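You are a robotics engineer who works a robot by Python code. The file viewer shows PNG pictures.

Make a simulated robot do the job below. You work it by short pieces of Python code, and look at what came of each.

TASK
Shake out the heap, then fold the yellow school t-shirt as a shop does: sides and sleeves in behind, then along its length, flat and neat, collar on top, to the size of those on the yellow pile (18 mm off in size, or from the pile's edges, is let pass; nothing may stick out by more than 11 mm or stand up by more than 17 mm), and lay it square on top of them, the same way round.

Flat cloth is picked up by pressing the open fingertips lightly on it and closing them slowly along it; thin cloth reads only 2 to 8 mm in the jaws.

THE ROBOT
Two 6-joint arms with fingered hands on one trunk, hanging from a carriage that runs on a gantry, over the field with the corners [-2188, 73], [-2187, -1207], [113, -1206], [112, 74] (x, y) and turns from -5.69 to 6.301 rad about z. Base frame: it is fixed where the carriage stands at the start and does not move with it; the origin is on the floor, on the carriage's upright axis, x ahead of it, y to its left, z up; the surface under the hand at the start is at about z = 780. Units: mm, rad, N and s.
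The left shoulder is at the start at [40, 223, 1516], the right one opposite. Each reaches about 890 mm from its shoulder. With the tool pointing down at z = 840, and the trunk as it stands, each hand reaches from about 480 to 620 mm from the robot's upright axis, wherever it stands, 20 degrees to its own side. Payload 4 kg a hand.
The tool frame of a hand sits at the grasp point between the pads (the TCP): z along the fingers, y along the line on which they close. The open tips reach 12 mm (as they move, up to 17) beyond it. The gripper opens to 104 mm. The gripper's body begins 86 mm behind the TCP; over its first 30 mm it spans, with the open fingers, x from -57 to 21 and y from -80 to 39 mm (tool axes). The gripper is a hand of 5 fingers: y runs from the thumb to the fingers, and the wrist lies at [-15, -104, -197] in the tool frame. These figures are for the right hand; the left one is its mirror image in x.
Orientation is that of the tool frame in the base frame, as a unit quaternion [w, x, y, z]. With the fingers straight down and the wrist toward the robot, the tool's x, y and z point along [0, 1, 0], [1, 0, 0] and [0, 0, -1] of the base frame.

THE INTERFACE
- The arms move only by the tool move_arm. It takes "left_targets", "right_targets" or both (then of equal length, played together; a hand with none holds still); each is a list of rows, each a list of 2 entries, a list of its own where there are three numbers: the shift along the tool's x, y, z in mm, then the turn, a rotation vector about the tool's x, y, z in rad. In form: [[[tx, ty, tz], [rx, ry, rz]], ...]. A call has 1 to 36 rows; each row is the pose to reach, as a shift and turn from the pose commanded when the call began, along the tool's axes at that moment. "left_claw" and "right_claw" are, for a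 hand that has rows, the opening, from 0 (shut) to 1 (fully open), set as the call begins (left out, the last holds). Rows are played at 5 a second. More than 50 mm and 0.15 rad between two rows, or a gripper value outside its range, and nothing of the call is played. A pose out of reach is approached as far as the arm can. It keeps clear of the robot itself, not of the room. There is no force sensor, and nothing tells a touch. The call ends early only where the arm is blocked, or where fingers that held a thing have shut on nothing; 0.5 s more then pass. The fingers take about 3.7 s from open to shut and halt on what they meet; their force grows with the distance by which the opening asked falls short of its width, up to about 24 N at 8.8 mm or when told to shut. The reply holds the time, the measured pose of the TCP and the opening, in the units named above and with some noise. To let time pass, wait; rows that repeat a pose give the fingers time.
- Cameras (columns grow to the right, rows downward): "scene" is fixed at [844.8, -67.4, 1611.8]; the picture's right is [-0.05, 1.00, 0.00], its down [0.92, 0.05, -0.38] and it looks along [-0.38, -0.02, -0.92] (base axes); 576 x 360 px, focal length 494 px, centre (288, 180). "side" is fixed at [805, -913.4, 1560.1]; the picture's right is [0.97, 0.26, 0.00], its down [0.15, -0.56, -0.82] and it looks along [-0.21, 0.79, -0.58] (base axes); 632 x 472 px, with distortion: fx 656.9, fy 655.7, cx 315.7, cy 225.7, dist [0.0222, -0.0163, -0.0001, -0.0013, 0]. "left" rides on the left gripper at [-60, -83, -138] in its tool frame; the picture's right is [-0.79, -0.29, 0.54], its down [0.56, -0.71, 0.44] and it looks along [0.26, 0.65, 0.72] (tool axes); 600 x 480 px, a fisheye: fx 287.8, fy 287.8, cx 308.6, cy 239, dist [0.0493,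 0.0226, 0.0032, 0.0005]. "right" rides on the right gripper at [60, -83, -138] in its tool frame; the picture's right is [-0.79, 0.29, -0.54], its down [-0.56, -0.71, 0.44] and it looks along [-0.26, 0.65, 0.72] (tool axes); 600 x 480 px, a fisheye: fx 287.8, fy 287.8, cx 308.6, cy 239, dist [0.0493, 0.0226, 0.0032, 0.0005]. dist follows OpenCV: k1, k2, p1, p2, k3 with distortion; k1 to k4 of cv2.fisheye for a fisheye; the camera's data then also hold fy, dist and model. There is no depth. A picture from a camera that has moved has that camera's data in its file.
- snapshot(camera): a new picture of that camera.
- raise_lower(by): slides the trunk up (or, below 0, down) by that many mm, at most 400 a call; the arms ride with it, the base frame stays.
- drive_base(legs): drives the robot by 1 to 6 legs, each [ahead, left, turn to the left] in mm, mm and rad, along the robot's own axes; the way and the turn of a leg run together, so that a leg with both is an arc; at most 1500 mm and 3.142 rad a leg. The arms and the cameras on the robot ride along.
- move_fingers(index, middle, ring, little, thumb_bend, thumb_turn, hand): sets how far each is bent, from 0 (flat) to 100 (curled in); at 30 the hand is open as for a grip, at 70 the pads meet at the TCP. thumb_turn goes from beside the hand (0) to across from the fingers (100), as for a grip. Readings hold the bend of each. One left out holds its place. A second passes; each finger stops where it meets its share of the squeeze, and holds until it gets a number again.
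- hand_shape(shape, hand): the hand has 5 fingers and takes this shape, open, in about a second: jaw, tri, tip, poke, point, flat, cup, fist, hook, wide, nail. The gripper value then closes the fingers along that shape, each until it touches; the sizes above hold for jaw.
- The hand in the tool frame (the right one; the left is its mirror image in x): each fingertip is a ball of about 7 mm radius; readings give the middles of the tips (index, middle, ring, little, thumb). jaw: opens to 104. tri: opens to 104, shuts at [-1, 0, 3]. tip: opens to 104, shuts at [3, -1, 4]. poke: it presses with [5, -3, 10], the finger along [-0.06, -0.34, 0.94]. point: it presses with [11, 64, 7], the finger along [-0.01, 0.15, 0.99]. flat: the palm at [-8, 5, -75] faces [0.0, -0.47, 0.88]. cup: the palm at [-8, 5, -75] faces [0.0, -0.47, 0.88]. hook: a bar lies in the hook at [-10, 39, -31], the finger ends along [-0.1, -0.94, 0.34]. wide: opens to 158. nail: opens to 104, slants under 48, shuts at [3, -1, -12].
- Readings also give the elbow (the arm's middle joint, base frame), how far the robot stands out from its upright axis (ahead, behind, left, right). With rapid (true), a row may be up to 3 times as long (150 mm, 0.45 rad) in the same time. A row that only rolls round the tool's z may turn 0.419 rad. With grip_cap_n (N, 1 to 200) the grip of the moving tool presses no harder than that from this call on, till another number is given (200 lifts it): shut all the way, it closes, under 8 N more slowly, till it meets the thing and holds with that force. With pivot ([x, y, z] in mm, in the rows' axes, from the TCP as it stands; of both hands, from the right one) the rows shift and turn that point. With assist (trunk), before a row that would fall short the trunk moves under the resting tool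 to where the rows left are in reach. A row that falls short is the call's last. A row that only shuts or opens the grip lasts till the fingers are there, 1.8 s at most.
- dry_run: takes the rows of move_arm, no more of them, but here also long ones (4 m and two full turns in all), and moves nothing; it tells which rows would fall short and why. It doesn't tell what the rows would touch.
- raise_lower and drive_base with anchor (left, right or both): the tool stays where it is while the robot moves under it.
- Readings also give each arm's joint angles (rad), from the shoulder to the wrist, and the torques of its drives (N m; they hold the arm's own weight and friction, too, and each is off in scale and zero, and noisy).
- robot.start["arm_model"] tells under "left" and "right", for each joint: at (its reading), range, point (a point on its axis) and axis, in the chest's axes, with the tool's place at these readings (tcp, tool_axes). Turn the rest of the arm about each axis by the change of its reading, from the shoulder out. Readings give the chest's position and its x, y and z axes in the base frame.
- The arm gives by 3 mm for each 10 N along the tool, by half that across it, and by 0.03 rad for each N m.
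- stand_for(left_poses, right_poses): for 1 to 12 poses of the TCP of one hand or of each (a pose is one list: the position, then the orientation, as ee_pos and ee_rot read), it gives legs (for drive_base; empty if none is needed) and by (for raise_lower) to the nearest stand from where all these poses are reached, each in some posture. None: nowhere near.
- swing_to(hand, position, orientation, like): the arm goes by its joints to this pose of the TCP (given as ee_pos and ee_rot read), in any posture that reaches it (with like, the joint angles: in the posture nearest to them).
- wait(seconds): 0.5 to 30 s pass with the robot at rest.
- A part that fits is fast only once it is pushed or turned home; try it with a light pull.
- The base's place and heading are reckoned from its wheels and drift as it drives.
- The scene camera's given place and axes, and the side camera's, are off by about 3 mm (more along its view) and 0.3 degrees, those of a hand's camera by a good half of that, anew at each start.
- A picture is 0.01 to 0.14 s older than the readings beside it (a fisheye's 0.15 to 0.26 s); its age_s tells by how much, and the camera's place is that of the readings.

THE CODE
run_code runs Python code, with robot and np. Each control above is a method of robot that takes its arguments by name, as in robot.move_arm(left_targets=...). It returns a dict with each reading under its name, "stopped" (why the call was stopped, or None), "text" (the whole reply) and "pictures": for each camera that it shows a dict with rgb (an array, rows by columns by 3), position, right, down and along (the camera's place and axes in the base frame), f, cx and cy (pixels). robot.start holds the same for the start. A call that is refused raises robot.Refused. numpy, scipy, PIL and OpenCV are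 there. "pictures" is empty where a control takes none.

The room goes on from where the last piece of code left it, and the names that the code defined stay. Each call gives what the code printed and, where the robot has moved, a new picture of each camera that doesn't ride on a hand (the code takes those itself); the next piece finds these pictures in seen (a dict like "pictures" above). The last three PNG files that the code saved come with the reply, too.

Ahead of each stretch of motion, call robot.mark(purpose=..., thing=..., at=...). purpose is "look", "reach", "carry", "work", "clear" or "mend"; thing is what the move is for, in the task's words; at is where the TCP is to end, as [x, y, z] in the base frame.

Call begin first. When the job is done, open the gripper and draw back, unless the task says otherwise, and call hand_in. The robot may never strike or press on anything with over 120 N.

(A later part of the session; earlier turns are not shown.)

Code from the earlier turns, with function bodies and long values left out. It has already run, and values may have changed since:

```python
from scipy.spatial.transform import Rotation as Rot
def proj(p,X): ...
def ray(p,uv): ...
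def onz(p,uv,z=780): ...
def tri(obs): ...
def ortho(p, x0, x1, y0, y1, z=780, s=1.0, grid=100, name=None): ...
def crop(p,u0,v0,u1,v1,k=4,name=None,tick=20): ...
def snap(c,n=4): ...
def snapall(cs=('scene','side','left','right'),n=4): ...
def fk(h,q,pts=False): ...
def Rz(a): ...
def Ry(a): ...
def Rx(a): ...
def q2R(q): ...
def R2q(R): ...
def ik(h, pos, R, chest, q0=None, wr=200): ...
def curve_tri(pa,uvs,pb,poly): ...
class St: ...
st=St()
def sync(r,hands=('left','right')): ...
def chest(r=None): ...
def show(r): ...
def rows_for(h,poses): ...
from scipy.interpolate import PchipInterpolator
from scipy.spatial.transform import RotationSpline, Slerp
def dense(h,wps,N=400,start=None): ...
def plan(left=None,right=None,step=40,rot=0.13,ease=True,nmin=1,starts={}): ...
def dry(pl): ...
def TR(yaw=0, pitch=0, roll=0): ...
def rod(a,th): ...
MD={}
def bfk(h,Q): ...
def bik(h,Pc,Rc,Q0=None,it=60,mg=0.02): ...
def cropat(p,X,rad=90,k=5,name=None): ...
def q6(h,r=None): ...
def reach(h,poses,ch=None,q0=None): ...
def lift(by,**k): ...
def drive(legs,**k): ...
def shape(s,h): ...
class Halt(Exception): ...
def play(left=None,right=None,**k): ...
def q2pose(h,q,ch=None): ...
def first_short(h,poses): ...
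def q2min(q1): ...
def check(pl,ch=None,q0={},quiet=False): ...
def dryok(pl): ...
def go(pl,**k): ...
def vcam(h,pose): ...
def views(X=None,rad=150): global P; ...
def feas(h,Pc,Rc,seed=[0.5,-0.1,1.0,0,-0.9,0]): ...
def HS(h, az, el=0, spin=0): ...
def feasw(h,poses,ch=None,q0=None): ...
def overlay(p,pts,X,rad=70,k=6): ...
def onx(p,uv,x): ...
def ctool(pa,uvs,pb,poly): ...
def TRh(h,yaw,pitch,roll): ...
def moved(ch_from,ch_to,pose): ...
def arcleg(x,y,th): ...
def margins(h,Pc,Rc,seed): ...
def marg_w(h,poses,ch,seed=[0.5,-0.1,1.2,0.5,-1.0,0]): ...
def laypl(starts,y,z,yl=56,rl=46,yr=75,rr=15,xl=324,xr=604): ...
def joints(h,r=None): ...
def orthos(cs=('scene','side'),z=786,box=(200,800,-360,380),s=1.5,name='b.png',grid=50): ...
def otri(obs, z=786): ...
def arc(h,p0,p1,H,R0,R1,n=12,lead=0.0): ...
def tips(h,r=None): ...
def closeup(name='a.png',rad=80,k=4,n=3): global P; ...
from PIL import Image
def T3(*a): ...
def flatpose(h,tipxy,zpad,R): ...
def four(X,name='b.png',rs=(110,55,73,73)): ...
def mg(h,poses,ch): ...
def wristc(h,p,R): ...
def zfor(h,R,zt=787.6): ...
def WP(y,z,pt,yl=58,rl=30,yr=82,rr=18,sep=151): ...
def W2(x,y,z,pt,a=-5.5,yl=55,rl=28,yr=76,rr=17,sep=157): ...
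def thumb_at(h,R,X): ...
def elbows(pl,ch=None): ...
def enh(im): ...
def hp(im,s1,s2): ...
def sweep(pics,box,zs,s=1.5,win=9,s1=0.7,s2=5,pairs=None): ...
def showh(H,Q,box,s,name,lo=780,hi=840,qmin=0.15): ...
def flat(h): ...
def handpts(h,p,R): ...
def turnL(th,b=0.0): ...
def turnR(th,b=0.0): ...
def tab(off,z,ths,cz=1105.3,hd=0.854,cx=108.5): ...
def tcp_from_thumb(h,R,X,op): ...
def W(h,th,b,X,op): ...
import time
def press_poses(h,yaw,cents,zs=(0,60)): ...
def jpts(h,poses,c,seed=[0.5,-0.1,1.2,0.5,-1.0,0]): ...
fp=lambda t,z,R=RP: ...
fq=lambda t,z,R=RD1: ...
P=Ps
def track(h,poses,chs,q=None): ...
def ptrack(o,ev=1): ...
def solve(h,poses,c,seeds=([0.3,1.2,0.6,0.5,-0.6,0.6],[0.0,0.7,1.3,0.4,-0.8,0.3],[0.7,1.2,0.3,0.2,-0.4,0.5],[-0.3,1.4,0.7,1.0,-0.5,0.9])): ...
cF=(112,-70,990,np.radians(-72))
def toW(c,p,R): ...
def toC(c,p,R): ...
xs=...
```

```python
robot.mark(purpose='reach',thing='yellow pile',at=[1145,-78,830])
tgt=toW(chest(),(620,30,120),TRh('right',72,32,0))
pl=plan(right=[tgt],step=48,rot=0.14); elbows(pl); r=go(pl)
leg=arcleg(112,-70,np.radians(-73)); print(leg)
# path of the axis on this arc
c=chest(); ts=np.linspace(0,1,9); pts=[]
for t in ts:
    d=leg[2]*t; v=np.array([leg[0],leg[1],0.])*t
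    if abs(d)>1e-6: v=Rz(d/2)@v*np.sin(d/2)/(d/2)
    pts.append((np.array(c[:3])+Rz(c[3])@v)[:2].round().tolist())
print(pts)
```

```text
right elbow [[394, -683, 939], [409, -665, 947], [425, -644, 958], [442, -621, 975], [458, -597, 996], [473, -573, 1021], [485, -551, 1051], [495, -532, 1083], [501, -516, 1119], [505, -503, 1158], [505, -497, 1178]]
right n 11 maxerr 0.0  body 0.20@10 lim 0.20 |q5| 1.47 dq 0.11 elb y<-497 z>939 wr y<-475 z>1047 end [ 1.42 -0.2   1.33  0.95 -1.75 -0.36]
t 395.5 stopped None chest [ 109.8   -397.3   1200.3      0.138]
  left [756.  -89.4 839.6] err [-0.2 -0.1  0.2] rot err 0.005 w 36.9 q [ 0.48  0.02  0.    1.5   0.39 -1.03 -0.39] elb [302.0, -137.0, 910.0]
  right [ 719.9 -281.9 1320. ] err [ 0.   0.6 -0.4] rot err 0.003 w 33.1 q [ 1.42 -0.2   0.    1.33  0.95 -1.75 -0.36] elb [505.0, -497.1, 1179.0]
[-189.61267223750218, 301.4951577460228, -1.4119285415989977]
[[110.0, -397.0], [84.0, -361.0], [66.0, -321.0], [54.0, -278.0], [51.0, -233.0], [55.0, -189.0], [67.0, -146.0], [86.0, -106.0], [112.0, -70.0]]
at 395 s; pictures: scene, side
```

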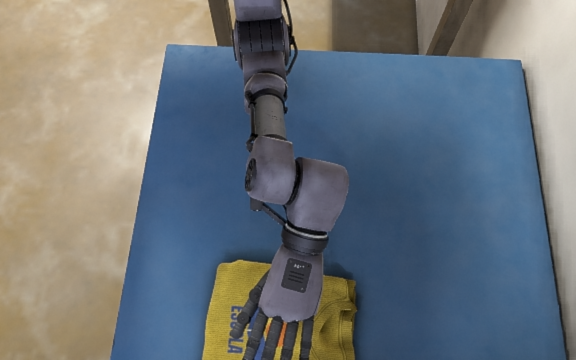

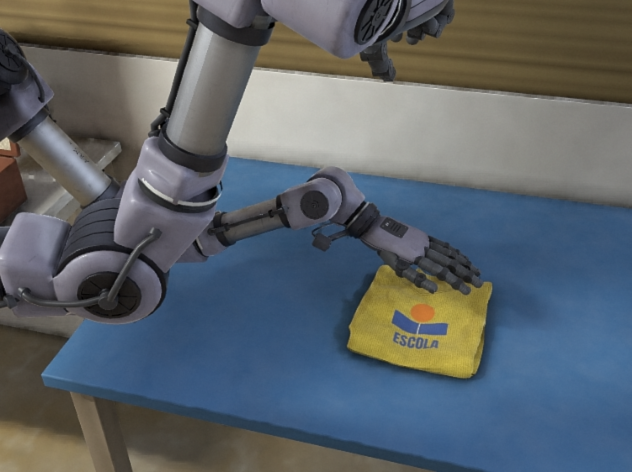

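```python
drive([arcleg(112.5,-70,np.radians(-73))])
print(st.r['text'][-420:])
def fkpose(h,q,c):
    T,A,ps,axs=bfk(h,np.array(q)[None]); return toW(c,T[0],A[0])
def jpath(h,qs,c=None,step=46,rot=0.14,end=None):
    # joint-space path as rows, corrected to start at the commanded pose
    c=c or chest(); Q=np.vstack([q6(h)]+list(qs)); t=np.arange(len(Q)); tt=np.linspace(0,len(Q)-1,200)
    QQ=PchipInterpolator(t,Q)(tt) if len(Q)>2 else Q[0]+tt[:,None]*(Q[1]-Q[0])
    T,A,ps,axs=bfk(h,QQ); C=Rz(c[3]); T=T@C.T+np.array(c[:3]); A=C@A
    u=tt/tt[-1]; T=T+(1-u)[:,None]*(st.cmd[h][0]-T[0])
    dv=Rot.from_matrix(st.cmd[h][1]@A[0].T).as_rotvec(); A=Rot.from_rotvec((1-u)[:,None]*dv).as_matrix()@A
    RR=Rot.from_matrix(A); cst=np.maximum(np.linalg.norm(np.diff(T,axis=0),axis=1)/step,(RR[:-1].inv()*RR[1:]).magnitude()/rot)
    s=np.r_[0,np.cumsum(cst+1e-9)]; n=int(np.ceil(s[-1]+1)); w=np.ones(n); w[0]=w[-1]=.5
    idx=np.interp(np.cumsum(w)/w.sum()*s[-1],s,np.arange(len(s))); sl=Slerp(np.arange(len(s)),RR)
    return [(np.array([np.interp(i,np.arange(len(s)),T[:,k]) for k in range(3)]),sl(min(i,len(s)-1)).as_matrix()) for i in idx]
c=chest(); cL=(c[0],c[1],990,c[3])
for x,z,yaw in ((1235,75,0),(1240,75,0),(1235,75,5),(1230,60,5),(1240,36,0),(1248,30,0),(1225,30,0),(1225,30,6),(1210,30,10)):
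    Q,e,J=solve('left',[flatpose('left',(x,-85),z,TRh('left',yaw,21,0))[:2]],cL); print(x,z,yaw,Q[0].round(2),e.round(1),J[0,2].round(),J[0,4].round())
```

```text
t 399.5 stopped None chest [ 112.9    -74.4   1200.5     -1.284]
  left [ 512.9 -668.2  839.6] err [0. 0. 0.] rot err 0.000 w 36.9 q [ 0.48  0.02  0.    1.5   0.38 -1.03 -0.39] elb [398.0, -227.0, 910.0]
  right [ 317.  -660.8 1320.4] err [0. 0. 0.] rot err 0.000 w 33.1 q [ 1.42 -0.2   0.    1.33  0.95 -1.75 -0.36] elb [72.0, -480.0, 1178.0]
 -0.202, 0.0, 1.333, 0.953, -1.751, -0.356]
right_joint torques: [22.35, -1.5, 0.05, 5.02, 0.1, 0.99, -0.16]
right_elbow: [72.0, -480.0, 1178.0]
trunk travel left (down, up): [-374.0, 426.0]
robot x, y, heading: [112.9, -73.9, -1.285]
stands out: [780.0, 90.0, 340.0, 290.0]
chest position: [112.9, -74.4, 1200.5]
chest axes: [[0.2825, -0.9593, 0.0002], [0.9593, 0.2825, 0.0001], [-0.0001, 0.0001, 1.0]]
cut short: leg 1
1235 75 0 [-0.01  1.43  0.85  0.7  -0.71  0.96] [6.7] [673.  18. 942.] [977. -86. 952.]
1240 75 0 [ 0.13  1.38  0.8   0.64 -0.72  0.86] [0.] [673.   9. 930.] [980. -80. 953.]
1235 75 5 [ 0.33  1.3   0.78  0.43 -0.84  0.89] [0.] [672. -13. 911.] [ 976. -103.  953.]
1230 60 5 [ 0.14  1.34  0.84  0.49 -0.8   1.02] [0.] [671.   6. 916.] [ 971. -103.  938.]
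1240 36 0 [ 0.23  1.29  0.72  0.54 -0.67  0.83] [0.] [669.  -5. 903.] [980. -80. 914.]
1248 30 0 [ 0.54  1.2   0.54  0.41 -0.65  0.62] [0.] [671. -46. 898.] [988. -80. 908.]
1225 30 0 [-0.16  1.4   0.89  0.65 -0.64  1.13] [14.5] [669.  26. 928.] [966. -91. 904.]
1225 30 6 [ 0.12  1.29  0.83  0.43 -0.79  1.09] [0.] [667.   4. 899.] [ 966. -107.  908.]
1210 30 10 [-0.    1.33  0.94  0.42 -0.88  1.27] [0.] [667.  16. 908.] [ 953. -125.  908.]
at 400 s; pictures: scene, side
```

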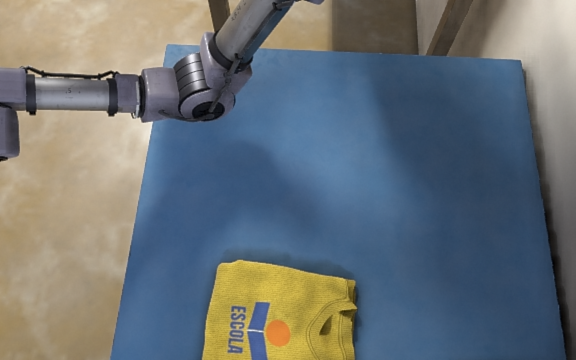

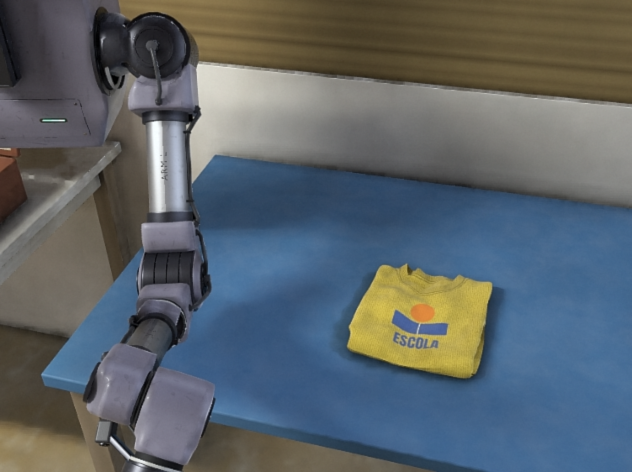

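```python
L=jpath('left',[[0.33,1.3,0.78,0.43,-0.84,0.89]])
print([p.round().astype(int).tolist() for p,R in L])
pl=dict(left=L); r=go(pl)
views(); P50=P
Image.fromarray(ortho(P['left'],1120,1480,-260,120,z=817,s=3,grid=20)).save('b.png')
```

```text
[[532, -660, 830], [569, -643, 812], [607, -624, 797], [645, -603, 784], [684, -580, 775], [721, -556, 769], [759, -531, 766], [795, -504, 766], [831, -476, 769], [866, -448, 775], [899, -419, 783], [931, -389, 795], [962, -359, 809], [991, -329, 825], [1018, -298, 844], [1043, -267, 866], [1067, -237, 890], [1088, -206, 916], [1107, -176, 943], [1124, -147, 973], [1138, -117, 1004], [1145, -103, 1021]]
left n 22 maxerr 0.0  body 0.31@0 lim 0.46 |q5| 0.84 dq 0.07 elb y<-12 z>910 wr y<-103 z>951 end [ 0.33  1.3   0.78  0.43 -0.84  0.89]
t 404.4 stopped None chest [ 112.8    -74.4   1200.5     -1.285]
  left [1144.8 -102.9 1020.7] err [-0.1  0.2 -0. ] rot err 0.003 w 36.9 q [ 0.31  1.31  0.    0.79  0.44 -0.84  0.91] elb [673.0, -10.0, 1124.0]
  right [ 316.7 -660.7 1320.3] err [-0.3  0.1 -0.1] rot err 0.000 w 33.1 q [ 1.42 -0.2   0.    1.34  0.95 -1.75 -0.36] elb [72.0, -480.0, 1178.0]
at 404 s; pictures: scene, side, a.png, b.png
```

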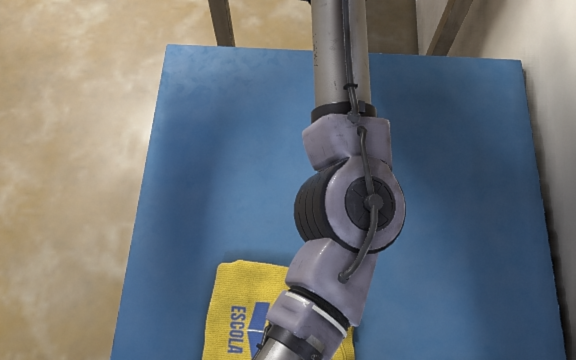

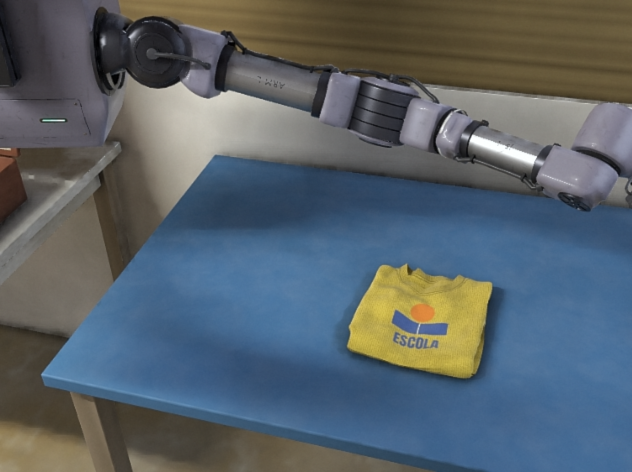

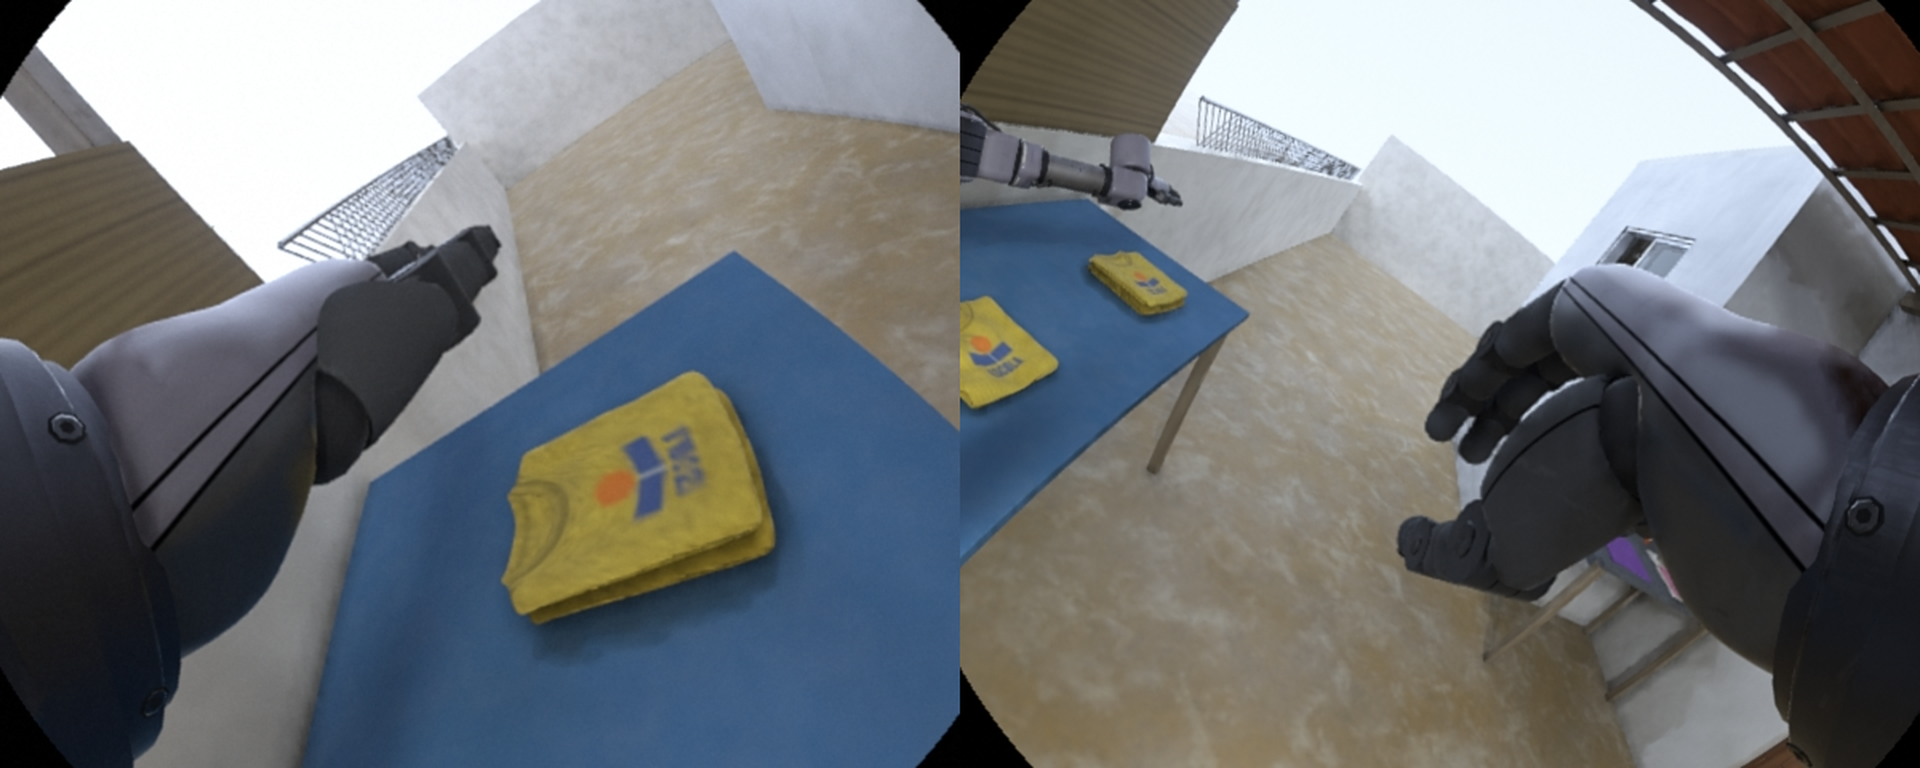

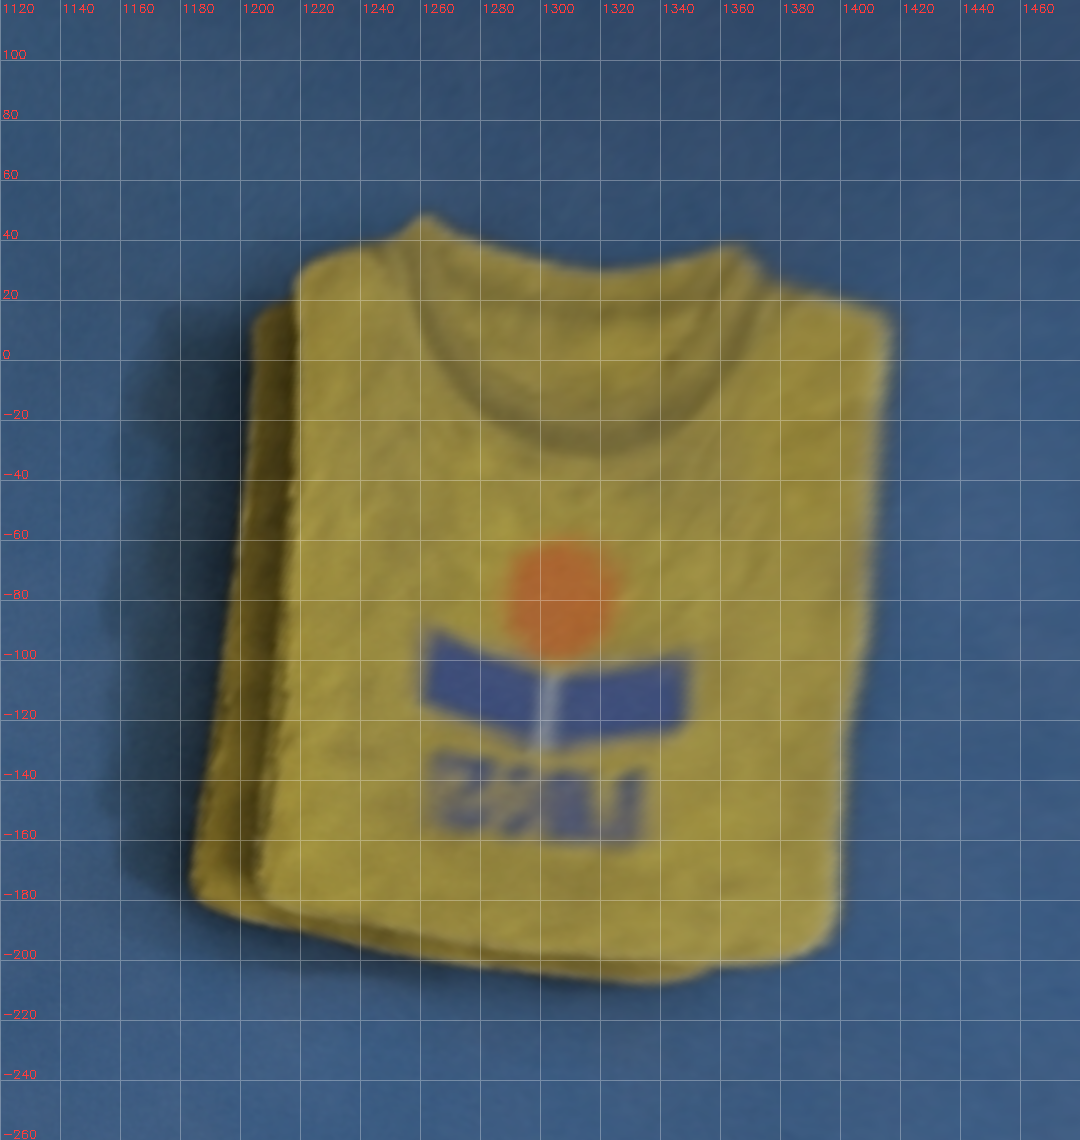

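```python
lift(-210)
print(st.r['text'][-330:])
views(); P51=P
Image.fromarray(ortho(P['left'],1120,1480,-260,120,z=817,s=3,grid=20)).save('b.png')
print(np.round(tips('left')))
```

```text
t 407.5 stopped None chest [113.    -74.2   990.6    -1.285]
  left [1145.3 -103.2  811.6] err [0. 0. 0.] rot err 0.000 w 36.9 q [ 0.33  1.3   0.    0.78  0.43 -0.84  0.89] elb [673.0, -13.0, 913.0]
  right [ 317.2 -660.6 1110.8] err [0. 0. 0.] rot err 0.000 w 33.1 q [ 1.42 -0.2   0.    1.33  0.95 -1.75 -0.36] elb [72.0, -480.0, 969.0]
46, -1.39, 0.05, 5.56, 0.03, 1.0, -0.2]
right_elbow: [72.0, -480.0, 969.0]
trunk travel left (down, up): [-164.0, 636.0]
robot x, y, heading: [113.0, -73.8, -1.285]
stands out: [670.0, 90.0, 1080.0, 290.0]
chest position: [113.0, -74.2, 990.6]
chest axes: [[0.2822, -0.9594, 0.0001], [0.9594, 0.2822, 0.0001], [-0.0001, 0.0, 1.0]]
[[1228. -110.  870.]
 [1235.  -85.  869.]
 [1184. -139.  876.]]
at 408 s; pictures: scene, side, a.png, b.png
```

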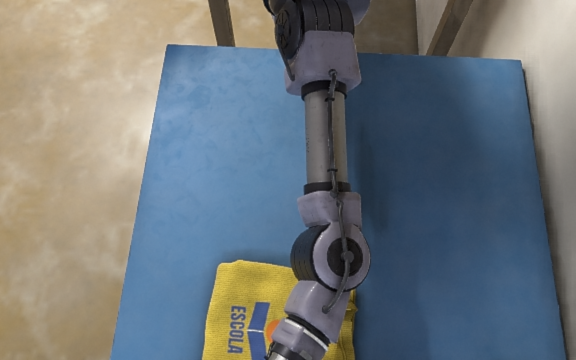

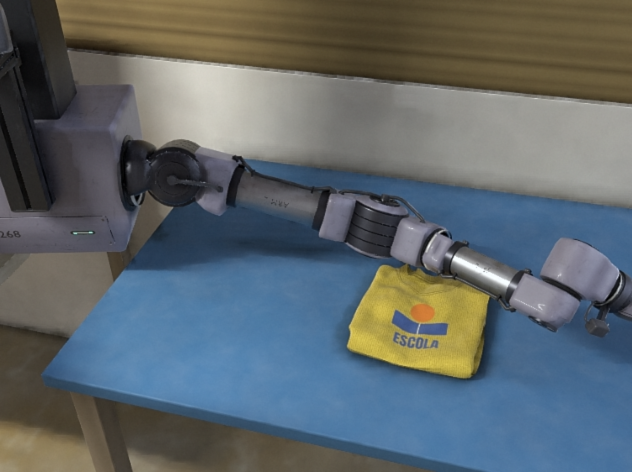

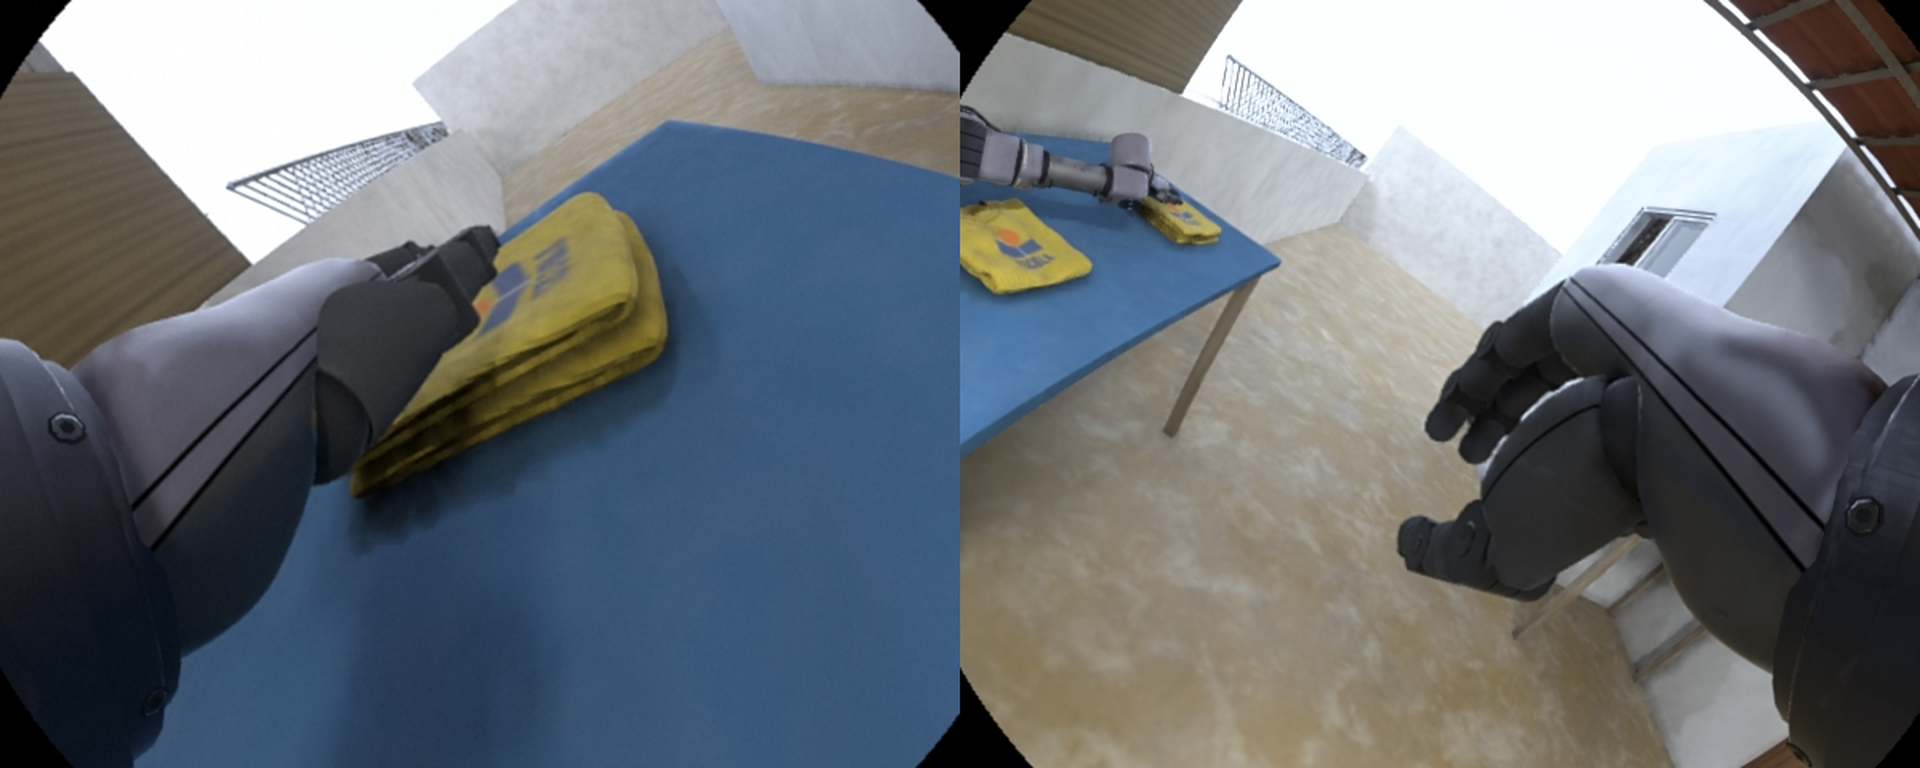

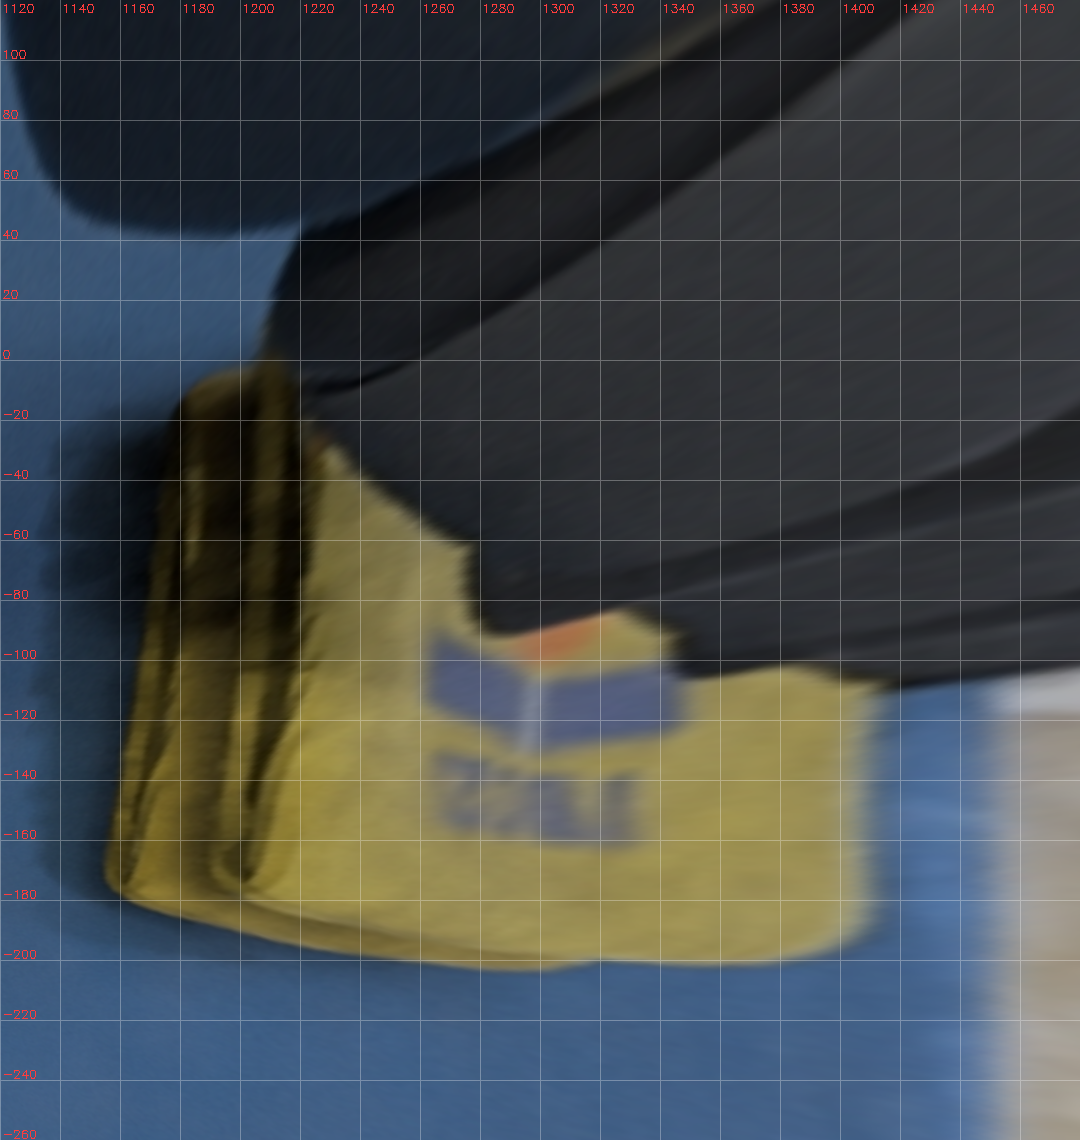

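```python
robot.mark(purpose='work',thing='yellow pile',at=[1137,-92,763])
fy=lambda x,z,yaw=3,y=-85,pit=21: flatpose('left',(x,y),z,TRh('left',yaw,pit,0))[:2]
L=[fy(1241,62,4),fy(1246,48,3),fy(1248,38,3),fy(1248,31,3),fy(1248,27,3),fy(1248,27,3)]
r=go(dict(left=L))
print(np.round(tips('left'),1),st.r['left_bend'],st.r['left_joint torques'] if 'left_joint torques' in st.r else [k for k in st.r])
views(); P52=P
A=ortho(P['left'],1140,1440,-240,20,z=817,s=3,grid=20)
L=[fy(1244,27,3),fy(1238,27,4),fy(1232,27,5),fy(1228,27,6)]
r=go(dict(left=L))
print(np.round(tips('left'),1),st.r['left_bend'])
views(); P53=P
Image.fromarray(np.hstack([A,ortho(P['left'],1140,1440,-240,20,z=817,s=3,grid=20)])).save('b.png')
Image.fromarray(np.hstack([P52['left']['rgb'],P53['left']['rgb']])).resize((1920,768),Image.LANCZOS).save('a.png')
```

```text
left n 6 maxerr 0.0  body 1.47@4 lim 0.41 |q5| 0.64 dq 0.12 elb y<-31 z>900 wr y<-94 z>905 end [ 0.68  1.15  0.44  0.25 -0.64  0.64]
t 409.2 stopped None chest [113.9   -74.3   990.7    -1.285]
  left [1160.1 -100.   762.6] err [ 3.3 -0.   4.2] rot err 0.020 w 36.9 q [ 0.67  1.15  0.    0.45  0.24 -0.63  0.66] elb [671.0, -68.0, 899.0]
  right [ 317.9 -660.6 1110.5] err [ 0.7  0.  -0.3] rot err 0.002 w 33.1 q [ 1.41 -0.2   0.    1.34  0.95 -1.75 -0.36] elb [72.0, -480.0, 968.0]
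[[1240.3 -111.4  823.8]
 [1251.2  -86.   822. ]
 [1196.7 -138.1  827.6]] [0.0, 0.0, 0.0, 6.0, 72.0, 0.0] [9.37, 12.86, 1.1, 3.56, -0.12, -0.23, 0.06]
left n 4 maxerr 0.0  body 1.43@1 lim 0.55 |q5| 0.69 dq 0.18 elb y<-4 z>890 wr y<-94 z>905 end [ 0.18  1.26  0.8   0.39 -0.78  1.05]
t 410.3 stopped None chest [114.3   -73.8   990.6    -1.285]
  left [1141.5 -103.5  763. ] err [3.7 1.2 4.6] rot err 0.021 w 36.9 q [ 0.19  1.26  0.    0.79  0.38 -0.76  1.04] elb [667.0, -5.0, 894.0]
  right [ 318.2 -660.1 1110.4] err [ 1.   0.5 -0.4] rot err 0.002 w 33.1 q [ 1.42 -0.2   0.    1.33  0.95 -1.75 -0.36] elb [72.0, -480.0, 968.0]
[[1222.5 -110.7  822.2]
 [1232.   -85.5  822.2]
 [1179.8 -139.9  828. ]] [0.0, 0.0, 0.0, 6.0, 72.0, 0.0]
at 410 s; pictures: scene, side, b.png, a.png
```

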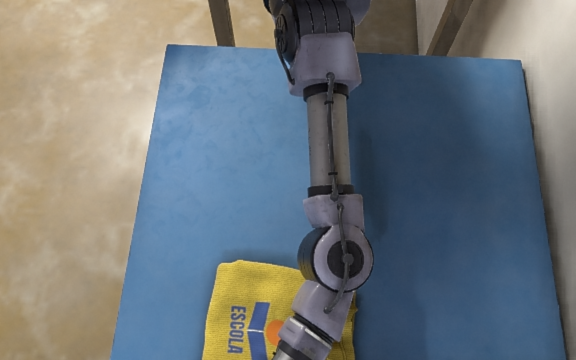

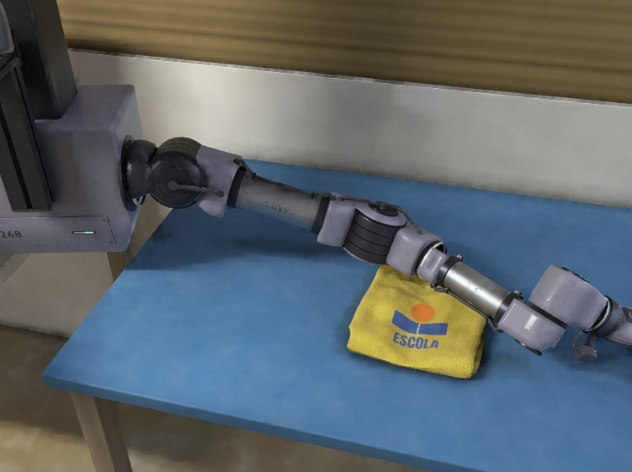

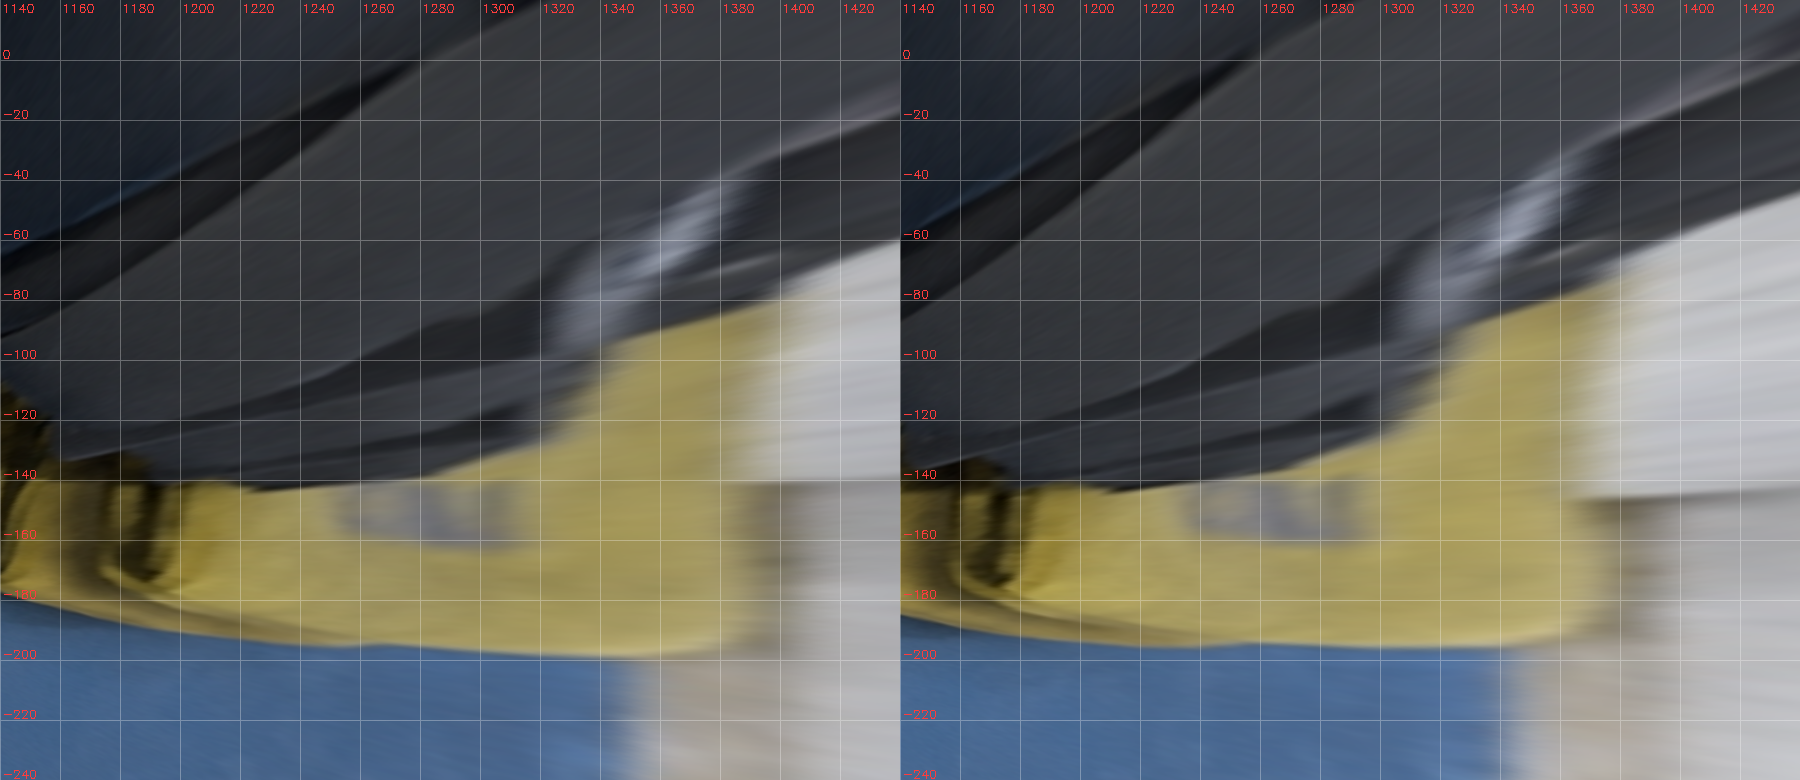

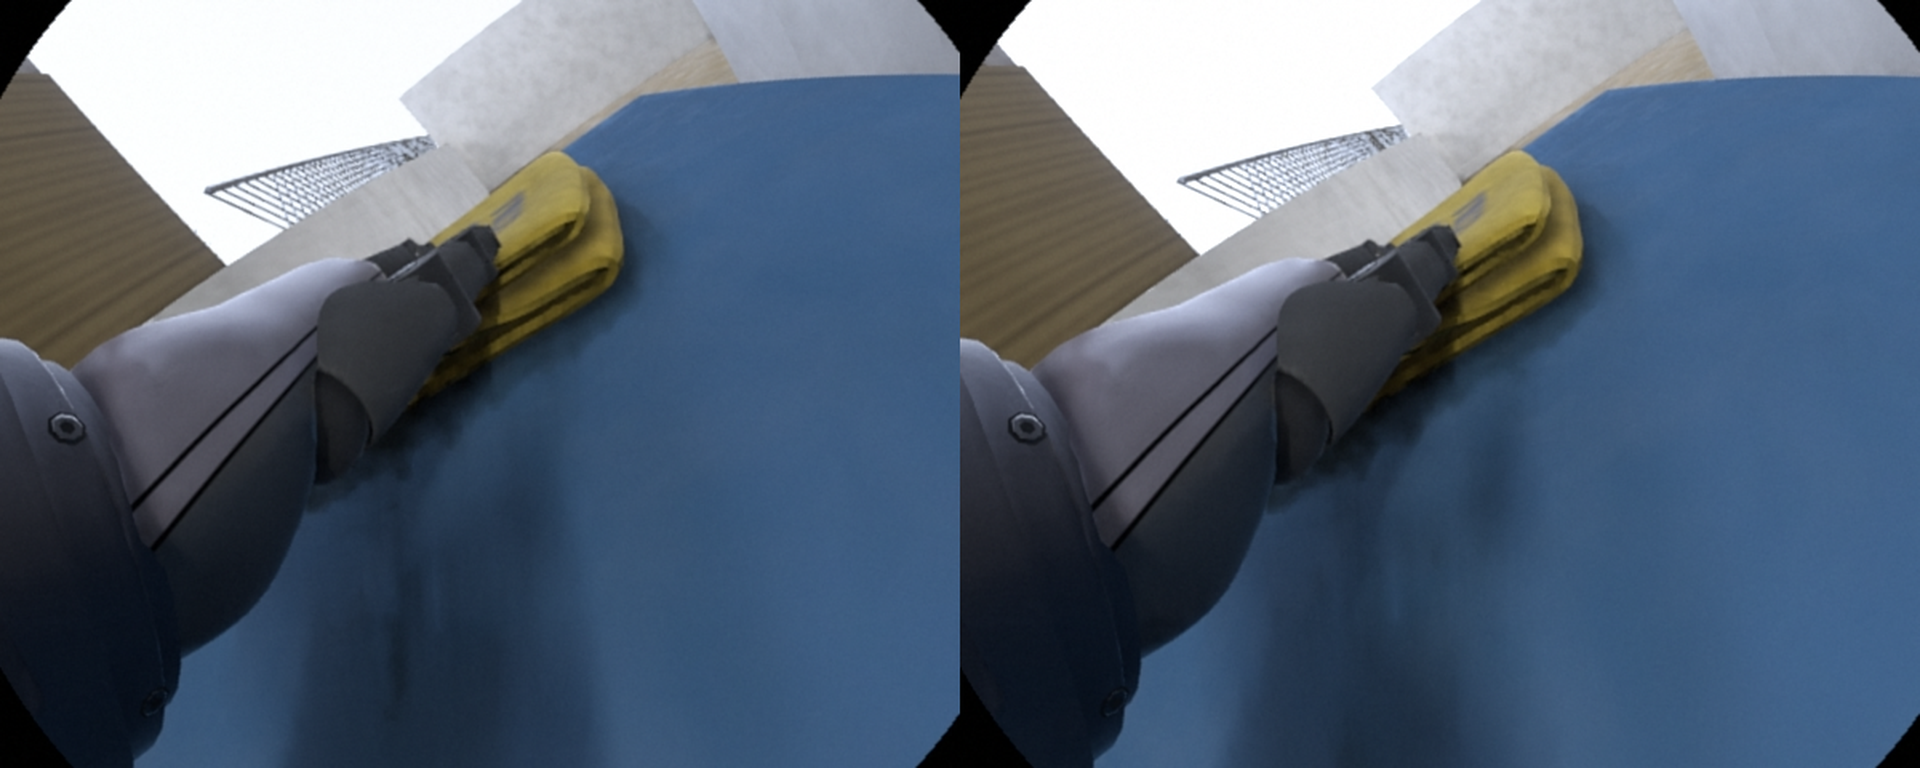

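```python
def wide_solve(h,poses,c):
    C=Rz(c[3]); Pc=np.array([C.T@(np.array(p,float)-np.array(c[:3])) for p,R in poses]);Rc=np.array([C.T@R for p,R in poses])
    m,Q,ps=margins(h,Pc,Rc,[0.5,-0.1,1.2,0.5,-1.0,0]); return m,Q,ps@C.T+np.array(c[:3])
t0=time.time(); res=[]
optL=[(yaw,roll) for yaw in (20,35,50,65,80) for roll in (0,20,40)]
optR=[(yaw,roll) for yaw in (80,95,110,125) for roll in (0,20,40)]
stages=[(5,793),(35,815),(35,870)]
for xc in (520,600,680,760):
  for hd in (35,45,55,65):
    for off in (420,480,540,600):
      for cz in (1130,1230,1330):
        c=(112,-off,cz,np.radians(hd)); best={}
        for h,opt,dx in (('left',optL,-78),('right',optR,78)):
            ps=[(np.array([xc+dx,0,z]),TRh(h,yaw,pit,roll)) for yaw,roll in opt for pit,z in stages]
            m,Q,J=wide_solve(h,ps,c); best[h]=m.reshape(len(opt),-1).min(1)
        res.append((xc,hd,off,cz,best['left'],best['right']))
print(time.time()-t0)
print(TRh('left',70,1,40)[:,2].round(2),TRh('right',90,1,40)[:,2].round(2))
for xc in (520,600,680,760):
    print('xc',xc)
    for i,(yl,rl) in enumerate(optL):
        b=max(((min(r_[4][i],r_[5].max()),r_) for r_ in res if r_[0]==xc),key=lambda a:a[0])
        if b[0]>0.08: print('   L',yl,rl,'m %.2f'%b[0],b[1][1:4],'R',[optR[j] for j in np.where(b[1][5]>0.1)[0]])
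```

```text
6.969903469085693
[ 0.61 -0.21 -0.77] [-0.64  0.01 -0.77]
xc 520
   L 20 0 m 0.13 (55, 600, 1130) R [(80, 0)]
   L 20 20 m 0.31 (65, 600, 1130) R [(80, 0), (80, 20), (95, 0), (110, 0)]
   L 20 40 m 0.51 (55, 540, 1130) R [(80, 0), (80, 20), (95, 0), (110, 0)]
   L 35 20 m 0.13 (55, 600, 1130) R [(80, 0)]
   L 35 40 m 0.46 (55, 540, 1130) R [(80, 0), (80, 20), (95, 0), (110, 0)]
   L 50 40 m 0.16 (45, 480, 1230) R [(80, 20), (95, 0)]
xc 600
   L 20 20 m 0.10 (55, 540, 1130) R [(80, 0)]
   L 20 40 m 0.39 (45, 480, 1130) R [(80, 0), (95, 0)]
   L 35 40 m 0.26 (35, 420, 1130) R [(95, 0)]
xc 680
xc 760
at 410 s; pictures: none, as the robot has not moved
```

```python
t0=time.time(); res=[]
optL=[(yaw,roll) for yaw in (-65,-80,-95,-110) for roll in (0,20)]
optR=[(yaw,roll) for yaw in (65,80,95,110) for roll in (0,20)]
stL=[(3,793),(0,870),(15,830)]; stR=[(3,793),(20,870),(30,830)]
for xc in (520,600,680,760):
  for hd in (-20,-10,0,10,20,30):
    for off in (-100,0,100,200,300):
      for cz in (1150,1250,1350):
        c=(112,-off,cz,np.radians(hd)); best={}
        for h,opt,dx,stg in (('left',optL,-78,stL),('right',optR,78,stR)):
            ps=[(np.array([xc+dx,0,z]),TRh(h,yaw,pit,roll)) for yaw,roll in opt for pit,z in stg]
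            m,Q,J=wide_solve(h,ps,c); best[h]=m.reshape(len(opt),-1).min(1)
        res.append((xc,hd,off,cz,best['left'],best['right']))
print(time.time()-t0)
for xc in (520,600,680,760):
    print('xc',xc)
    for i,(yl,rl) in enumerate(optL):
      for j,(yr,rr) in enumerate(optR):
        b=max(((min(r_[4][i],r_[5][j]),r_) for r_ in res if r_[0]==xc),key=lambda a:a[0])
        if b[0]>0.1 and yl<=-80 and yr>=80: print('   L',yl,rl,'R',yr,rr,'m %.2f'%b[0],b[1][1:4])
```

```text
11.056824207305908
xc 520
xc 600
xc 680
xc 760
at 410 s; pictures: none, as the robot has not moved
```

```python
for xc in (520,600,680,760):
    print('xc',xc,'L best',np.max([r_[4] for r_ in res if r_[0]==xc],0).round(2),'R best',np.max([r_[5] for r_ in res if r_[0]==xc],0).round(2))
c=(112,0,1250,0.)
for h,yaw,dx in (('left',-85,-78),('right',85,78)):
    for xc in (520,600,680):
        ps=[(np.array([xc+dx,0,z]),TRh(h,yaw,pit,0)) for pit,z in ((3,793),(0,870),(20,870),(30,830))]
        m,Q,J=wide_solve(h,ps,c); print(h,xc,m.round(2),Q.round(2).tolist(),J[0,4].round())
```

```text
xc 520 L best [0.38 0.53 0.45 0.54 0.42 0.55 0.46 0.33] R best [0.65 0.7  0.65 0.68 0.7  0.48 0.57 0.21]
xc 600 L best [0.56 0.63 0.58 0.66 0.54 0.54 0.56 0.2 ] R best [0.76 0.8  0.75 0.63 0.68 0.37 0.45 0.1 ]
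xc 680 L best [0.74 0.71 0.74 0.5  0.64 0.26 0.4  0.14] R best [ 0.74  0.64  0.73  0.49  0.52  0.2   0.33 -1.  ]
xc 760 L best [ 0.78  0.54  0.71  0.35  0.42  0.13  0.25 -1.  ] R best [ 0.71  0.46  0.59 -1.    0.43 -1.   -1.   -1.  ]
left 520 [-1.   -1.   -1.   -0.29] [[-0.09, -0.38, 2.05, -0.01, -1.92, -1.57], [0.19, -0.38, 2.26, -0.74, -1.99, -1.94], [-0.09, -0.38, 2.25, 0.53, -1.99, -1.28], [-0.17, -0.29, 2.13, 0.91, -1.78, -1.26]] [447. 196. 987.]
left 600 [-1.   -1.   -0.57 -0.07] [[0.12, -0.38, 1.8, 0.17, -1.83, -1.39], [0.22, -0.38, 1.95, -0.03, -1.99, -1.39], [0.12, -0.38, 2.01, 0.65, -1.92, -1.16], [0.06, -0.21, 1.89, 0.96, -1.7, -1.22]] [528. 163. 978.]
left 680 [-1.   -1.   -0.19  0.12] [[0.35, -0.38, 1.5, 0.31, -1.71, -1.3], [0.42, -0.38, 1.64, 0.19, -1.92, -1.23], [0.34, -0.28, 1.72, 0.74, -1.8, -1.13], [0.3, -0.16, 1.6, 1.0, -1.62, -1.24]] [608. 123. 983.]
right 520 [-1.   -1.   -0.22  0.11] [[0.34, -0.38, 1.51, 0.3, -1.72, -1.3], [0.41, -0.38, 1.66, 0.18, -1.93, -1.23], [0.33, -0.28, 1.73, 0.74, -1.8, -1.13], [0.28, -0.16, 1.61, 1.0, -1.63, -1.24]] [ 604. -125.  982.]
right 600 [-0.05 -0.18  0.22  0.45] [[0.61, -0.31, 1.12, 0.42, -1.56, -1.29], [0.65, -0.37, 1.29, 0.33, -1.76, -1.18], [0.57, -0.21, 1.37, 0.8, -1.67, -1.19], [0.55, -0.12, 1.22, 1.05, -1.53, -1.34]] [ 683. -116.  985.]
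right 680 [-1.    0.32  0.4  -1.  ] [[1.11, -0.23, 0.21, 0.6, -1.17, -1.46], [1.0, -0.28, 0.67, 0.46, -1.48, -1.26], [0.92, -0.15, 0.75, 0.88, -1.46, -1.37], [1.13, -0.09, 0.13, 1.18, -1.27, -1.79]] [ 752. -120.  989.]
at 410 s; pictures: none, as the robot has not moved
```

```python
def feas(h,poses,c,zmin=848):
    Q,e,J=solve(h,poses,c,seeds=([0.3,1.2,0.6,0.5,-0.6,0.6],[0.0,0.5,1.5,0.4,-0.8,0.3],[-0.4,0.5,2.1,0.3,-0.8,0.5]))
    m=MD[h]; lim=np.minimum(Q-m['lo'],m['hi']-Q).min(1)
    el=J[:,2]; ok=(e<1.0)&(lim>0.06)&(Q[:,1]<1.42)&(Q[:,1]-q2min(Q[:,0])>0.02)&(Q[:,4]<-0.22)&((el[:,2]>zmin)|((el[:,0]<150)&(el[:,0]>25)))&(el[:,1]<310)
    return ok,Q,J
def runs(xs,ok):
    out=[];s=None
    for x,o in zip(xs,ok):
        if o and s is None:s=x
        if o: e=x
        if not o and s is not None: out.append((int(s),int(e)));s=None
    if s is not None: out.append((int(s),int(e)))
    return out
xs=np.r_[np.arange(500,1200,25),np.arange(1200,1260,10)]
t0=time.time()
for cz in (990,1080,1160,1240):
  for hd in (-20,-35,-48,-58,-66):
    s=''
    for cy in (-260,-180,-100,-20):
        ok,Q,J=feas('left',[fy(x,27,6) for x in xs],(112.5,cy,cz,np.radians(hd)))
        s+=' | %d %s'%(cy,runs(xs,ok))
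    print(cz,hd,s)
print(time.time()-t0)
```

```text
990 -20  | -260 [(1125, 1125)] | -180 [(1100, 1100)] | -100 [(1075, 1100)] | -20 [(1050, 1050)]
990 -35  | -260 [(875, 875), (1175, 1175)] | -180 [(1175, 1175)] | -100 [(1150, 1150)] | -20 [(1125, 1125)]
990 -48  | -260 [(1100, 1100), (1200, 1210)] | -180 [(1000, 1000), (1200, 1210)] | -100 [(1200, 1200)] | -20 [(1175, 1175)]
990 -58  | -260 [(1200, 1230)] | -180 [(1150, 1230)] | -100 [(1075, 1075), (1200, 1220)] | -20 [(1200, 1200)]
990 -66  | -260 [(1230, 1240)] | -180 [(1220, 1240)] | -100 [(1175, 1240)] | -20 [(1100, 1100), (1200, 1220)]
1080 -20  | -260 [(1050, 1100)] | -180 [(1050, 1100)] | -100 [(1025, 1075)] | -20 [(975, 1025)]
1080 -35  | -260 [(1100, 1150)] | -180 [(1100, 1150)] | -100 [(1075, 1125)] | -20 [(1050, 1100)]
1080 -48  | -260 [(1050, 1175)] | -180 [(800, 875), (925, 1175)] | -100 [(1125, 1175)] | -20 [(1100, 1150)]
1080 -58  | -260 [(1150, 1210)] | -180 [(1100, 1210)] | -100 [(825, 825), (975, 1200)] | -20 [(1100, 1175)]
1080 -66  | -260 [(1200, 1220)] | -180 [(1175, 1220)] | -100 [(1125, 1220)] | -20 [(875, 875), (1000, 1200)]
1160 -20  | -260 [(700, 700), (950, 1075)] | -180 [(925, 1075)] | -100 [(925, 1050)] | -20 [(950, 1000)]
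1160 -35  | -260 [(575, 1125)] | -180 [(975, 1125)] | -100 [(975, 1100)] | -20 [(925, 1075)]
1160 -48  | -260 [(650, 725), (925, 1150)] | -180 [(625, 1150)] | -100 [(925, 1150)] | -20 [(975, 1125)]
1160 -58  | -260 [(1075, 1175)] | -180 [(600, 775), (1000, 1175)] | -100 [(675, 1175)] | -20 [(900, 1150)]
1160 -66  | -260 [(1125, 1175)] | -180 [(1100, 1175)] | -100 [(650, 825), (1025, 1175)] | -20 [(775, 1175)]
1240 -20  | -260 [(650, 1025)] | -180 [(800, 1025)] | -100 [(900, 1000)] | -20 [(925, 950)]
1240 -35  | -260 [(525, 1075)] | -180 [(675, 1075)] | -100 [(750, 1050)] | -20 [(850, 1025)]
1240 -48  | -260 [(575, 1100)] | -180 [(600, 1100)] | -100 [(675, 1100)] | -20 [(750, 1075)]
1240 -58  | -260 [(750, 1125)] | -180 [(575, 1125)] | -100 [(650, 1125)] | -20 [(675, 1100)]
1240 -66  | -260 [(1000, 1125)] | -180 [(600, 1150)] | -100 [(625, 1150)] | -20 [(650, 1125)]
6.2092063426971436
at 410 s; pictures: none, as the robot has not moved
```

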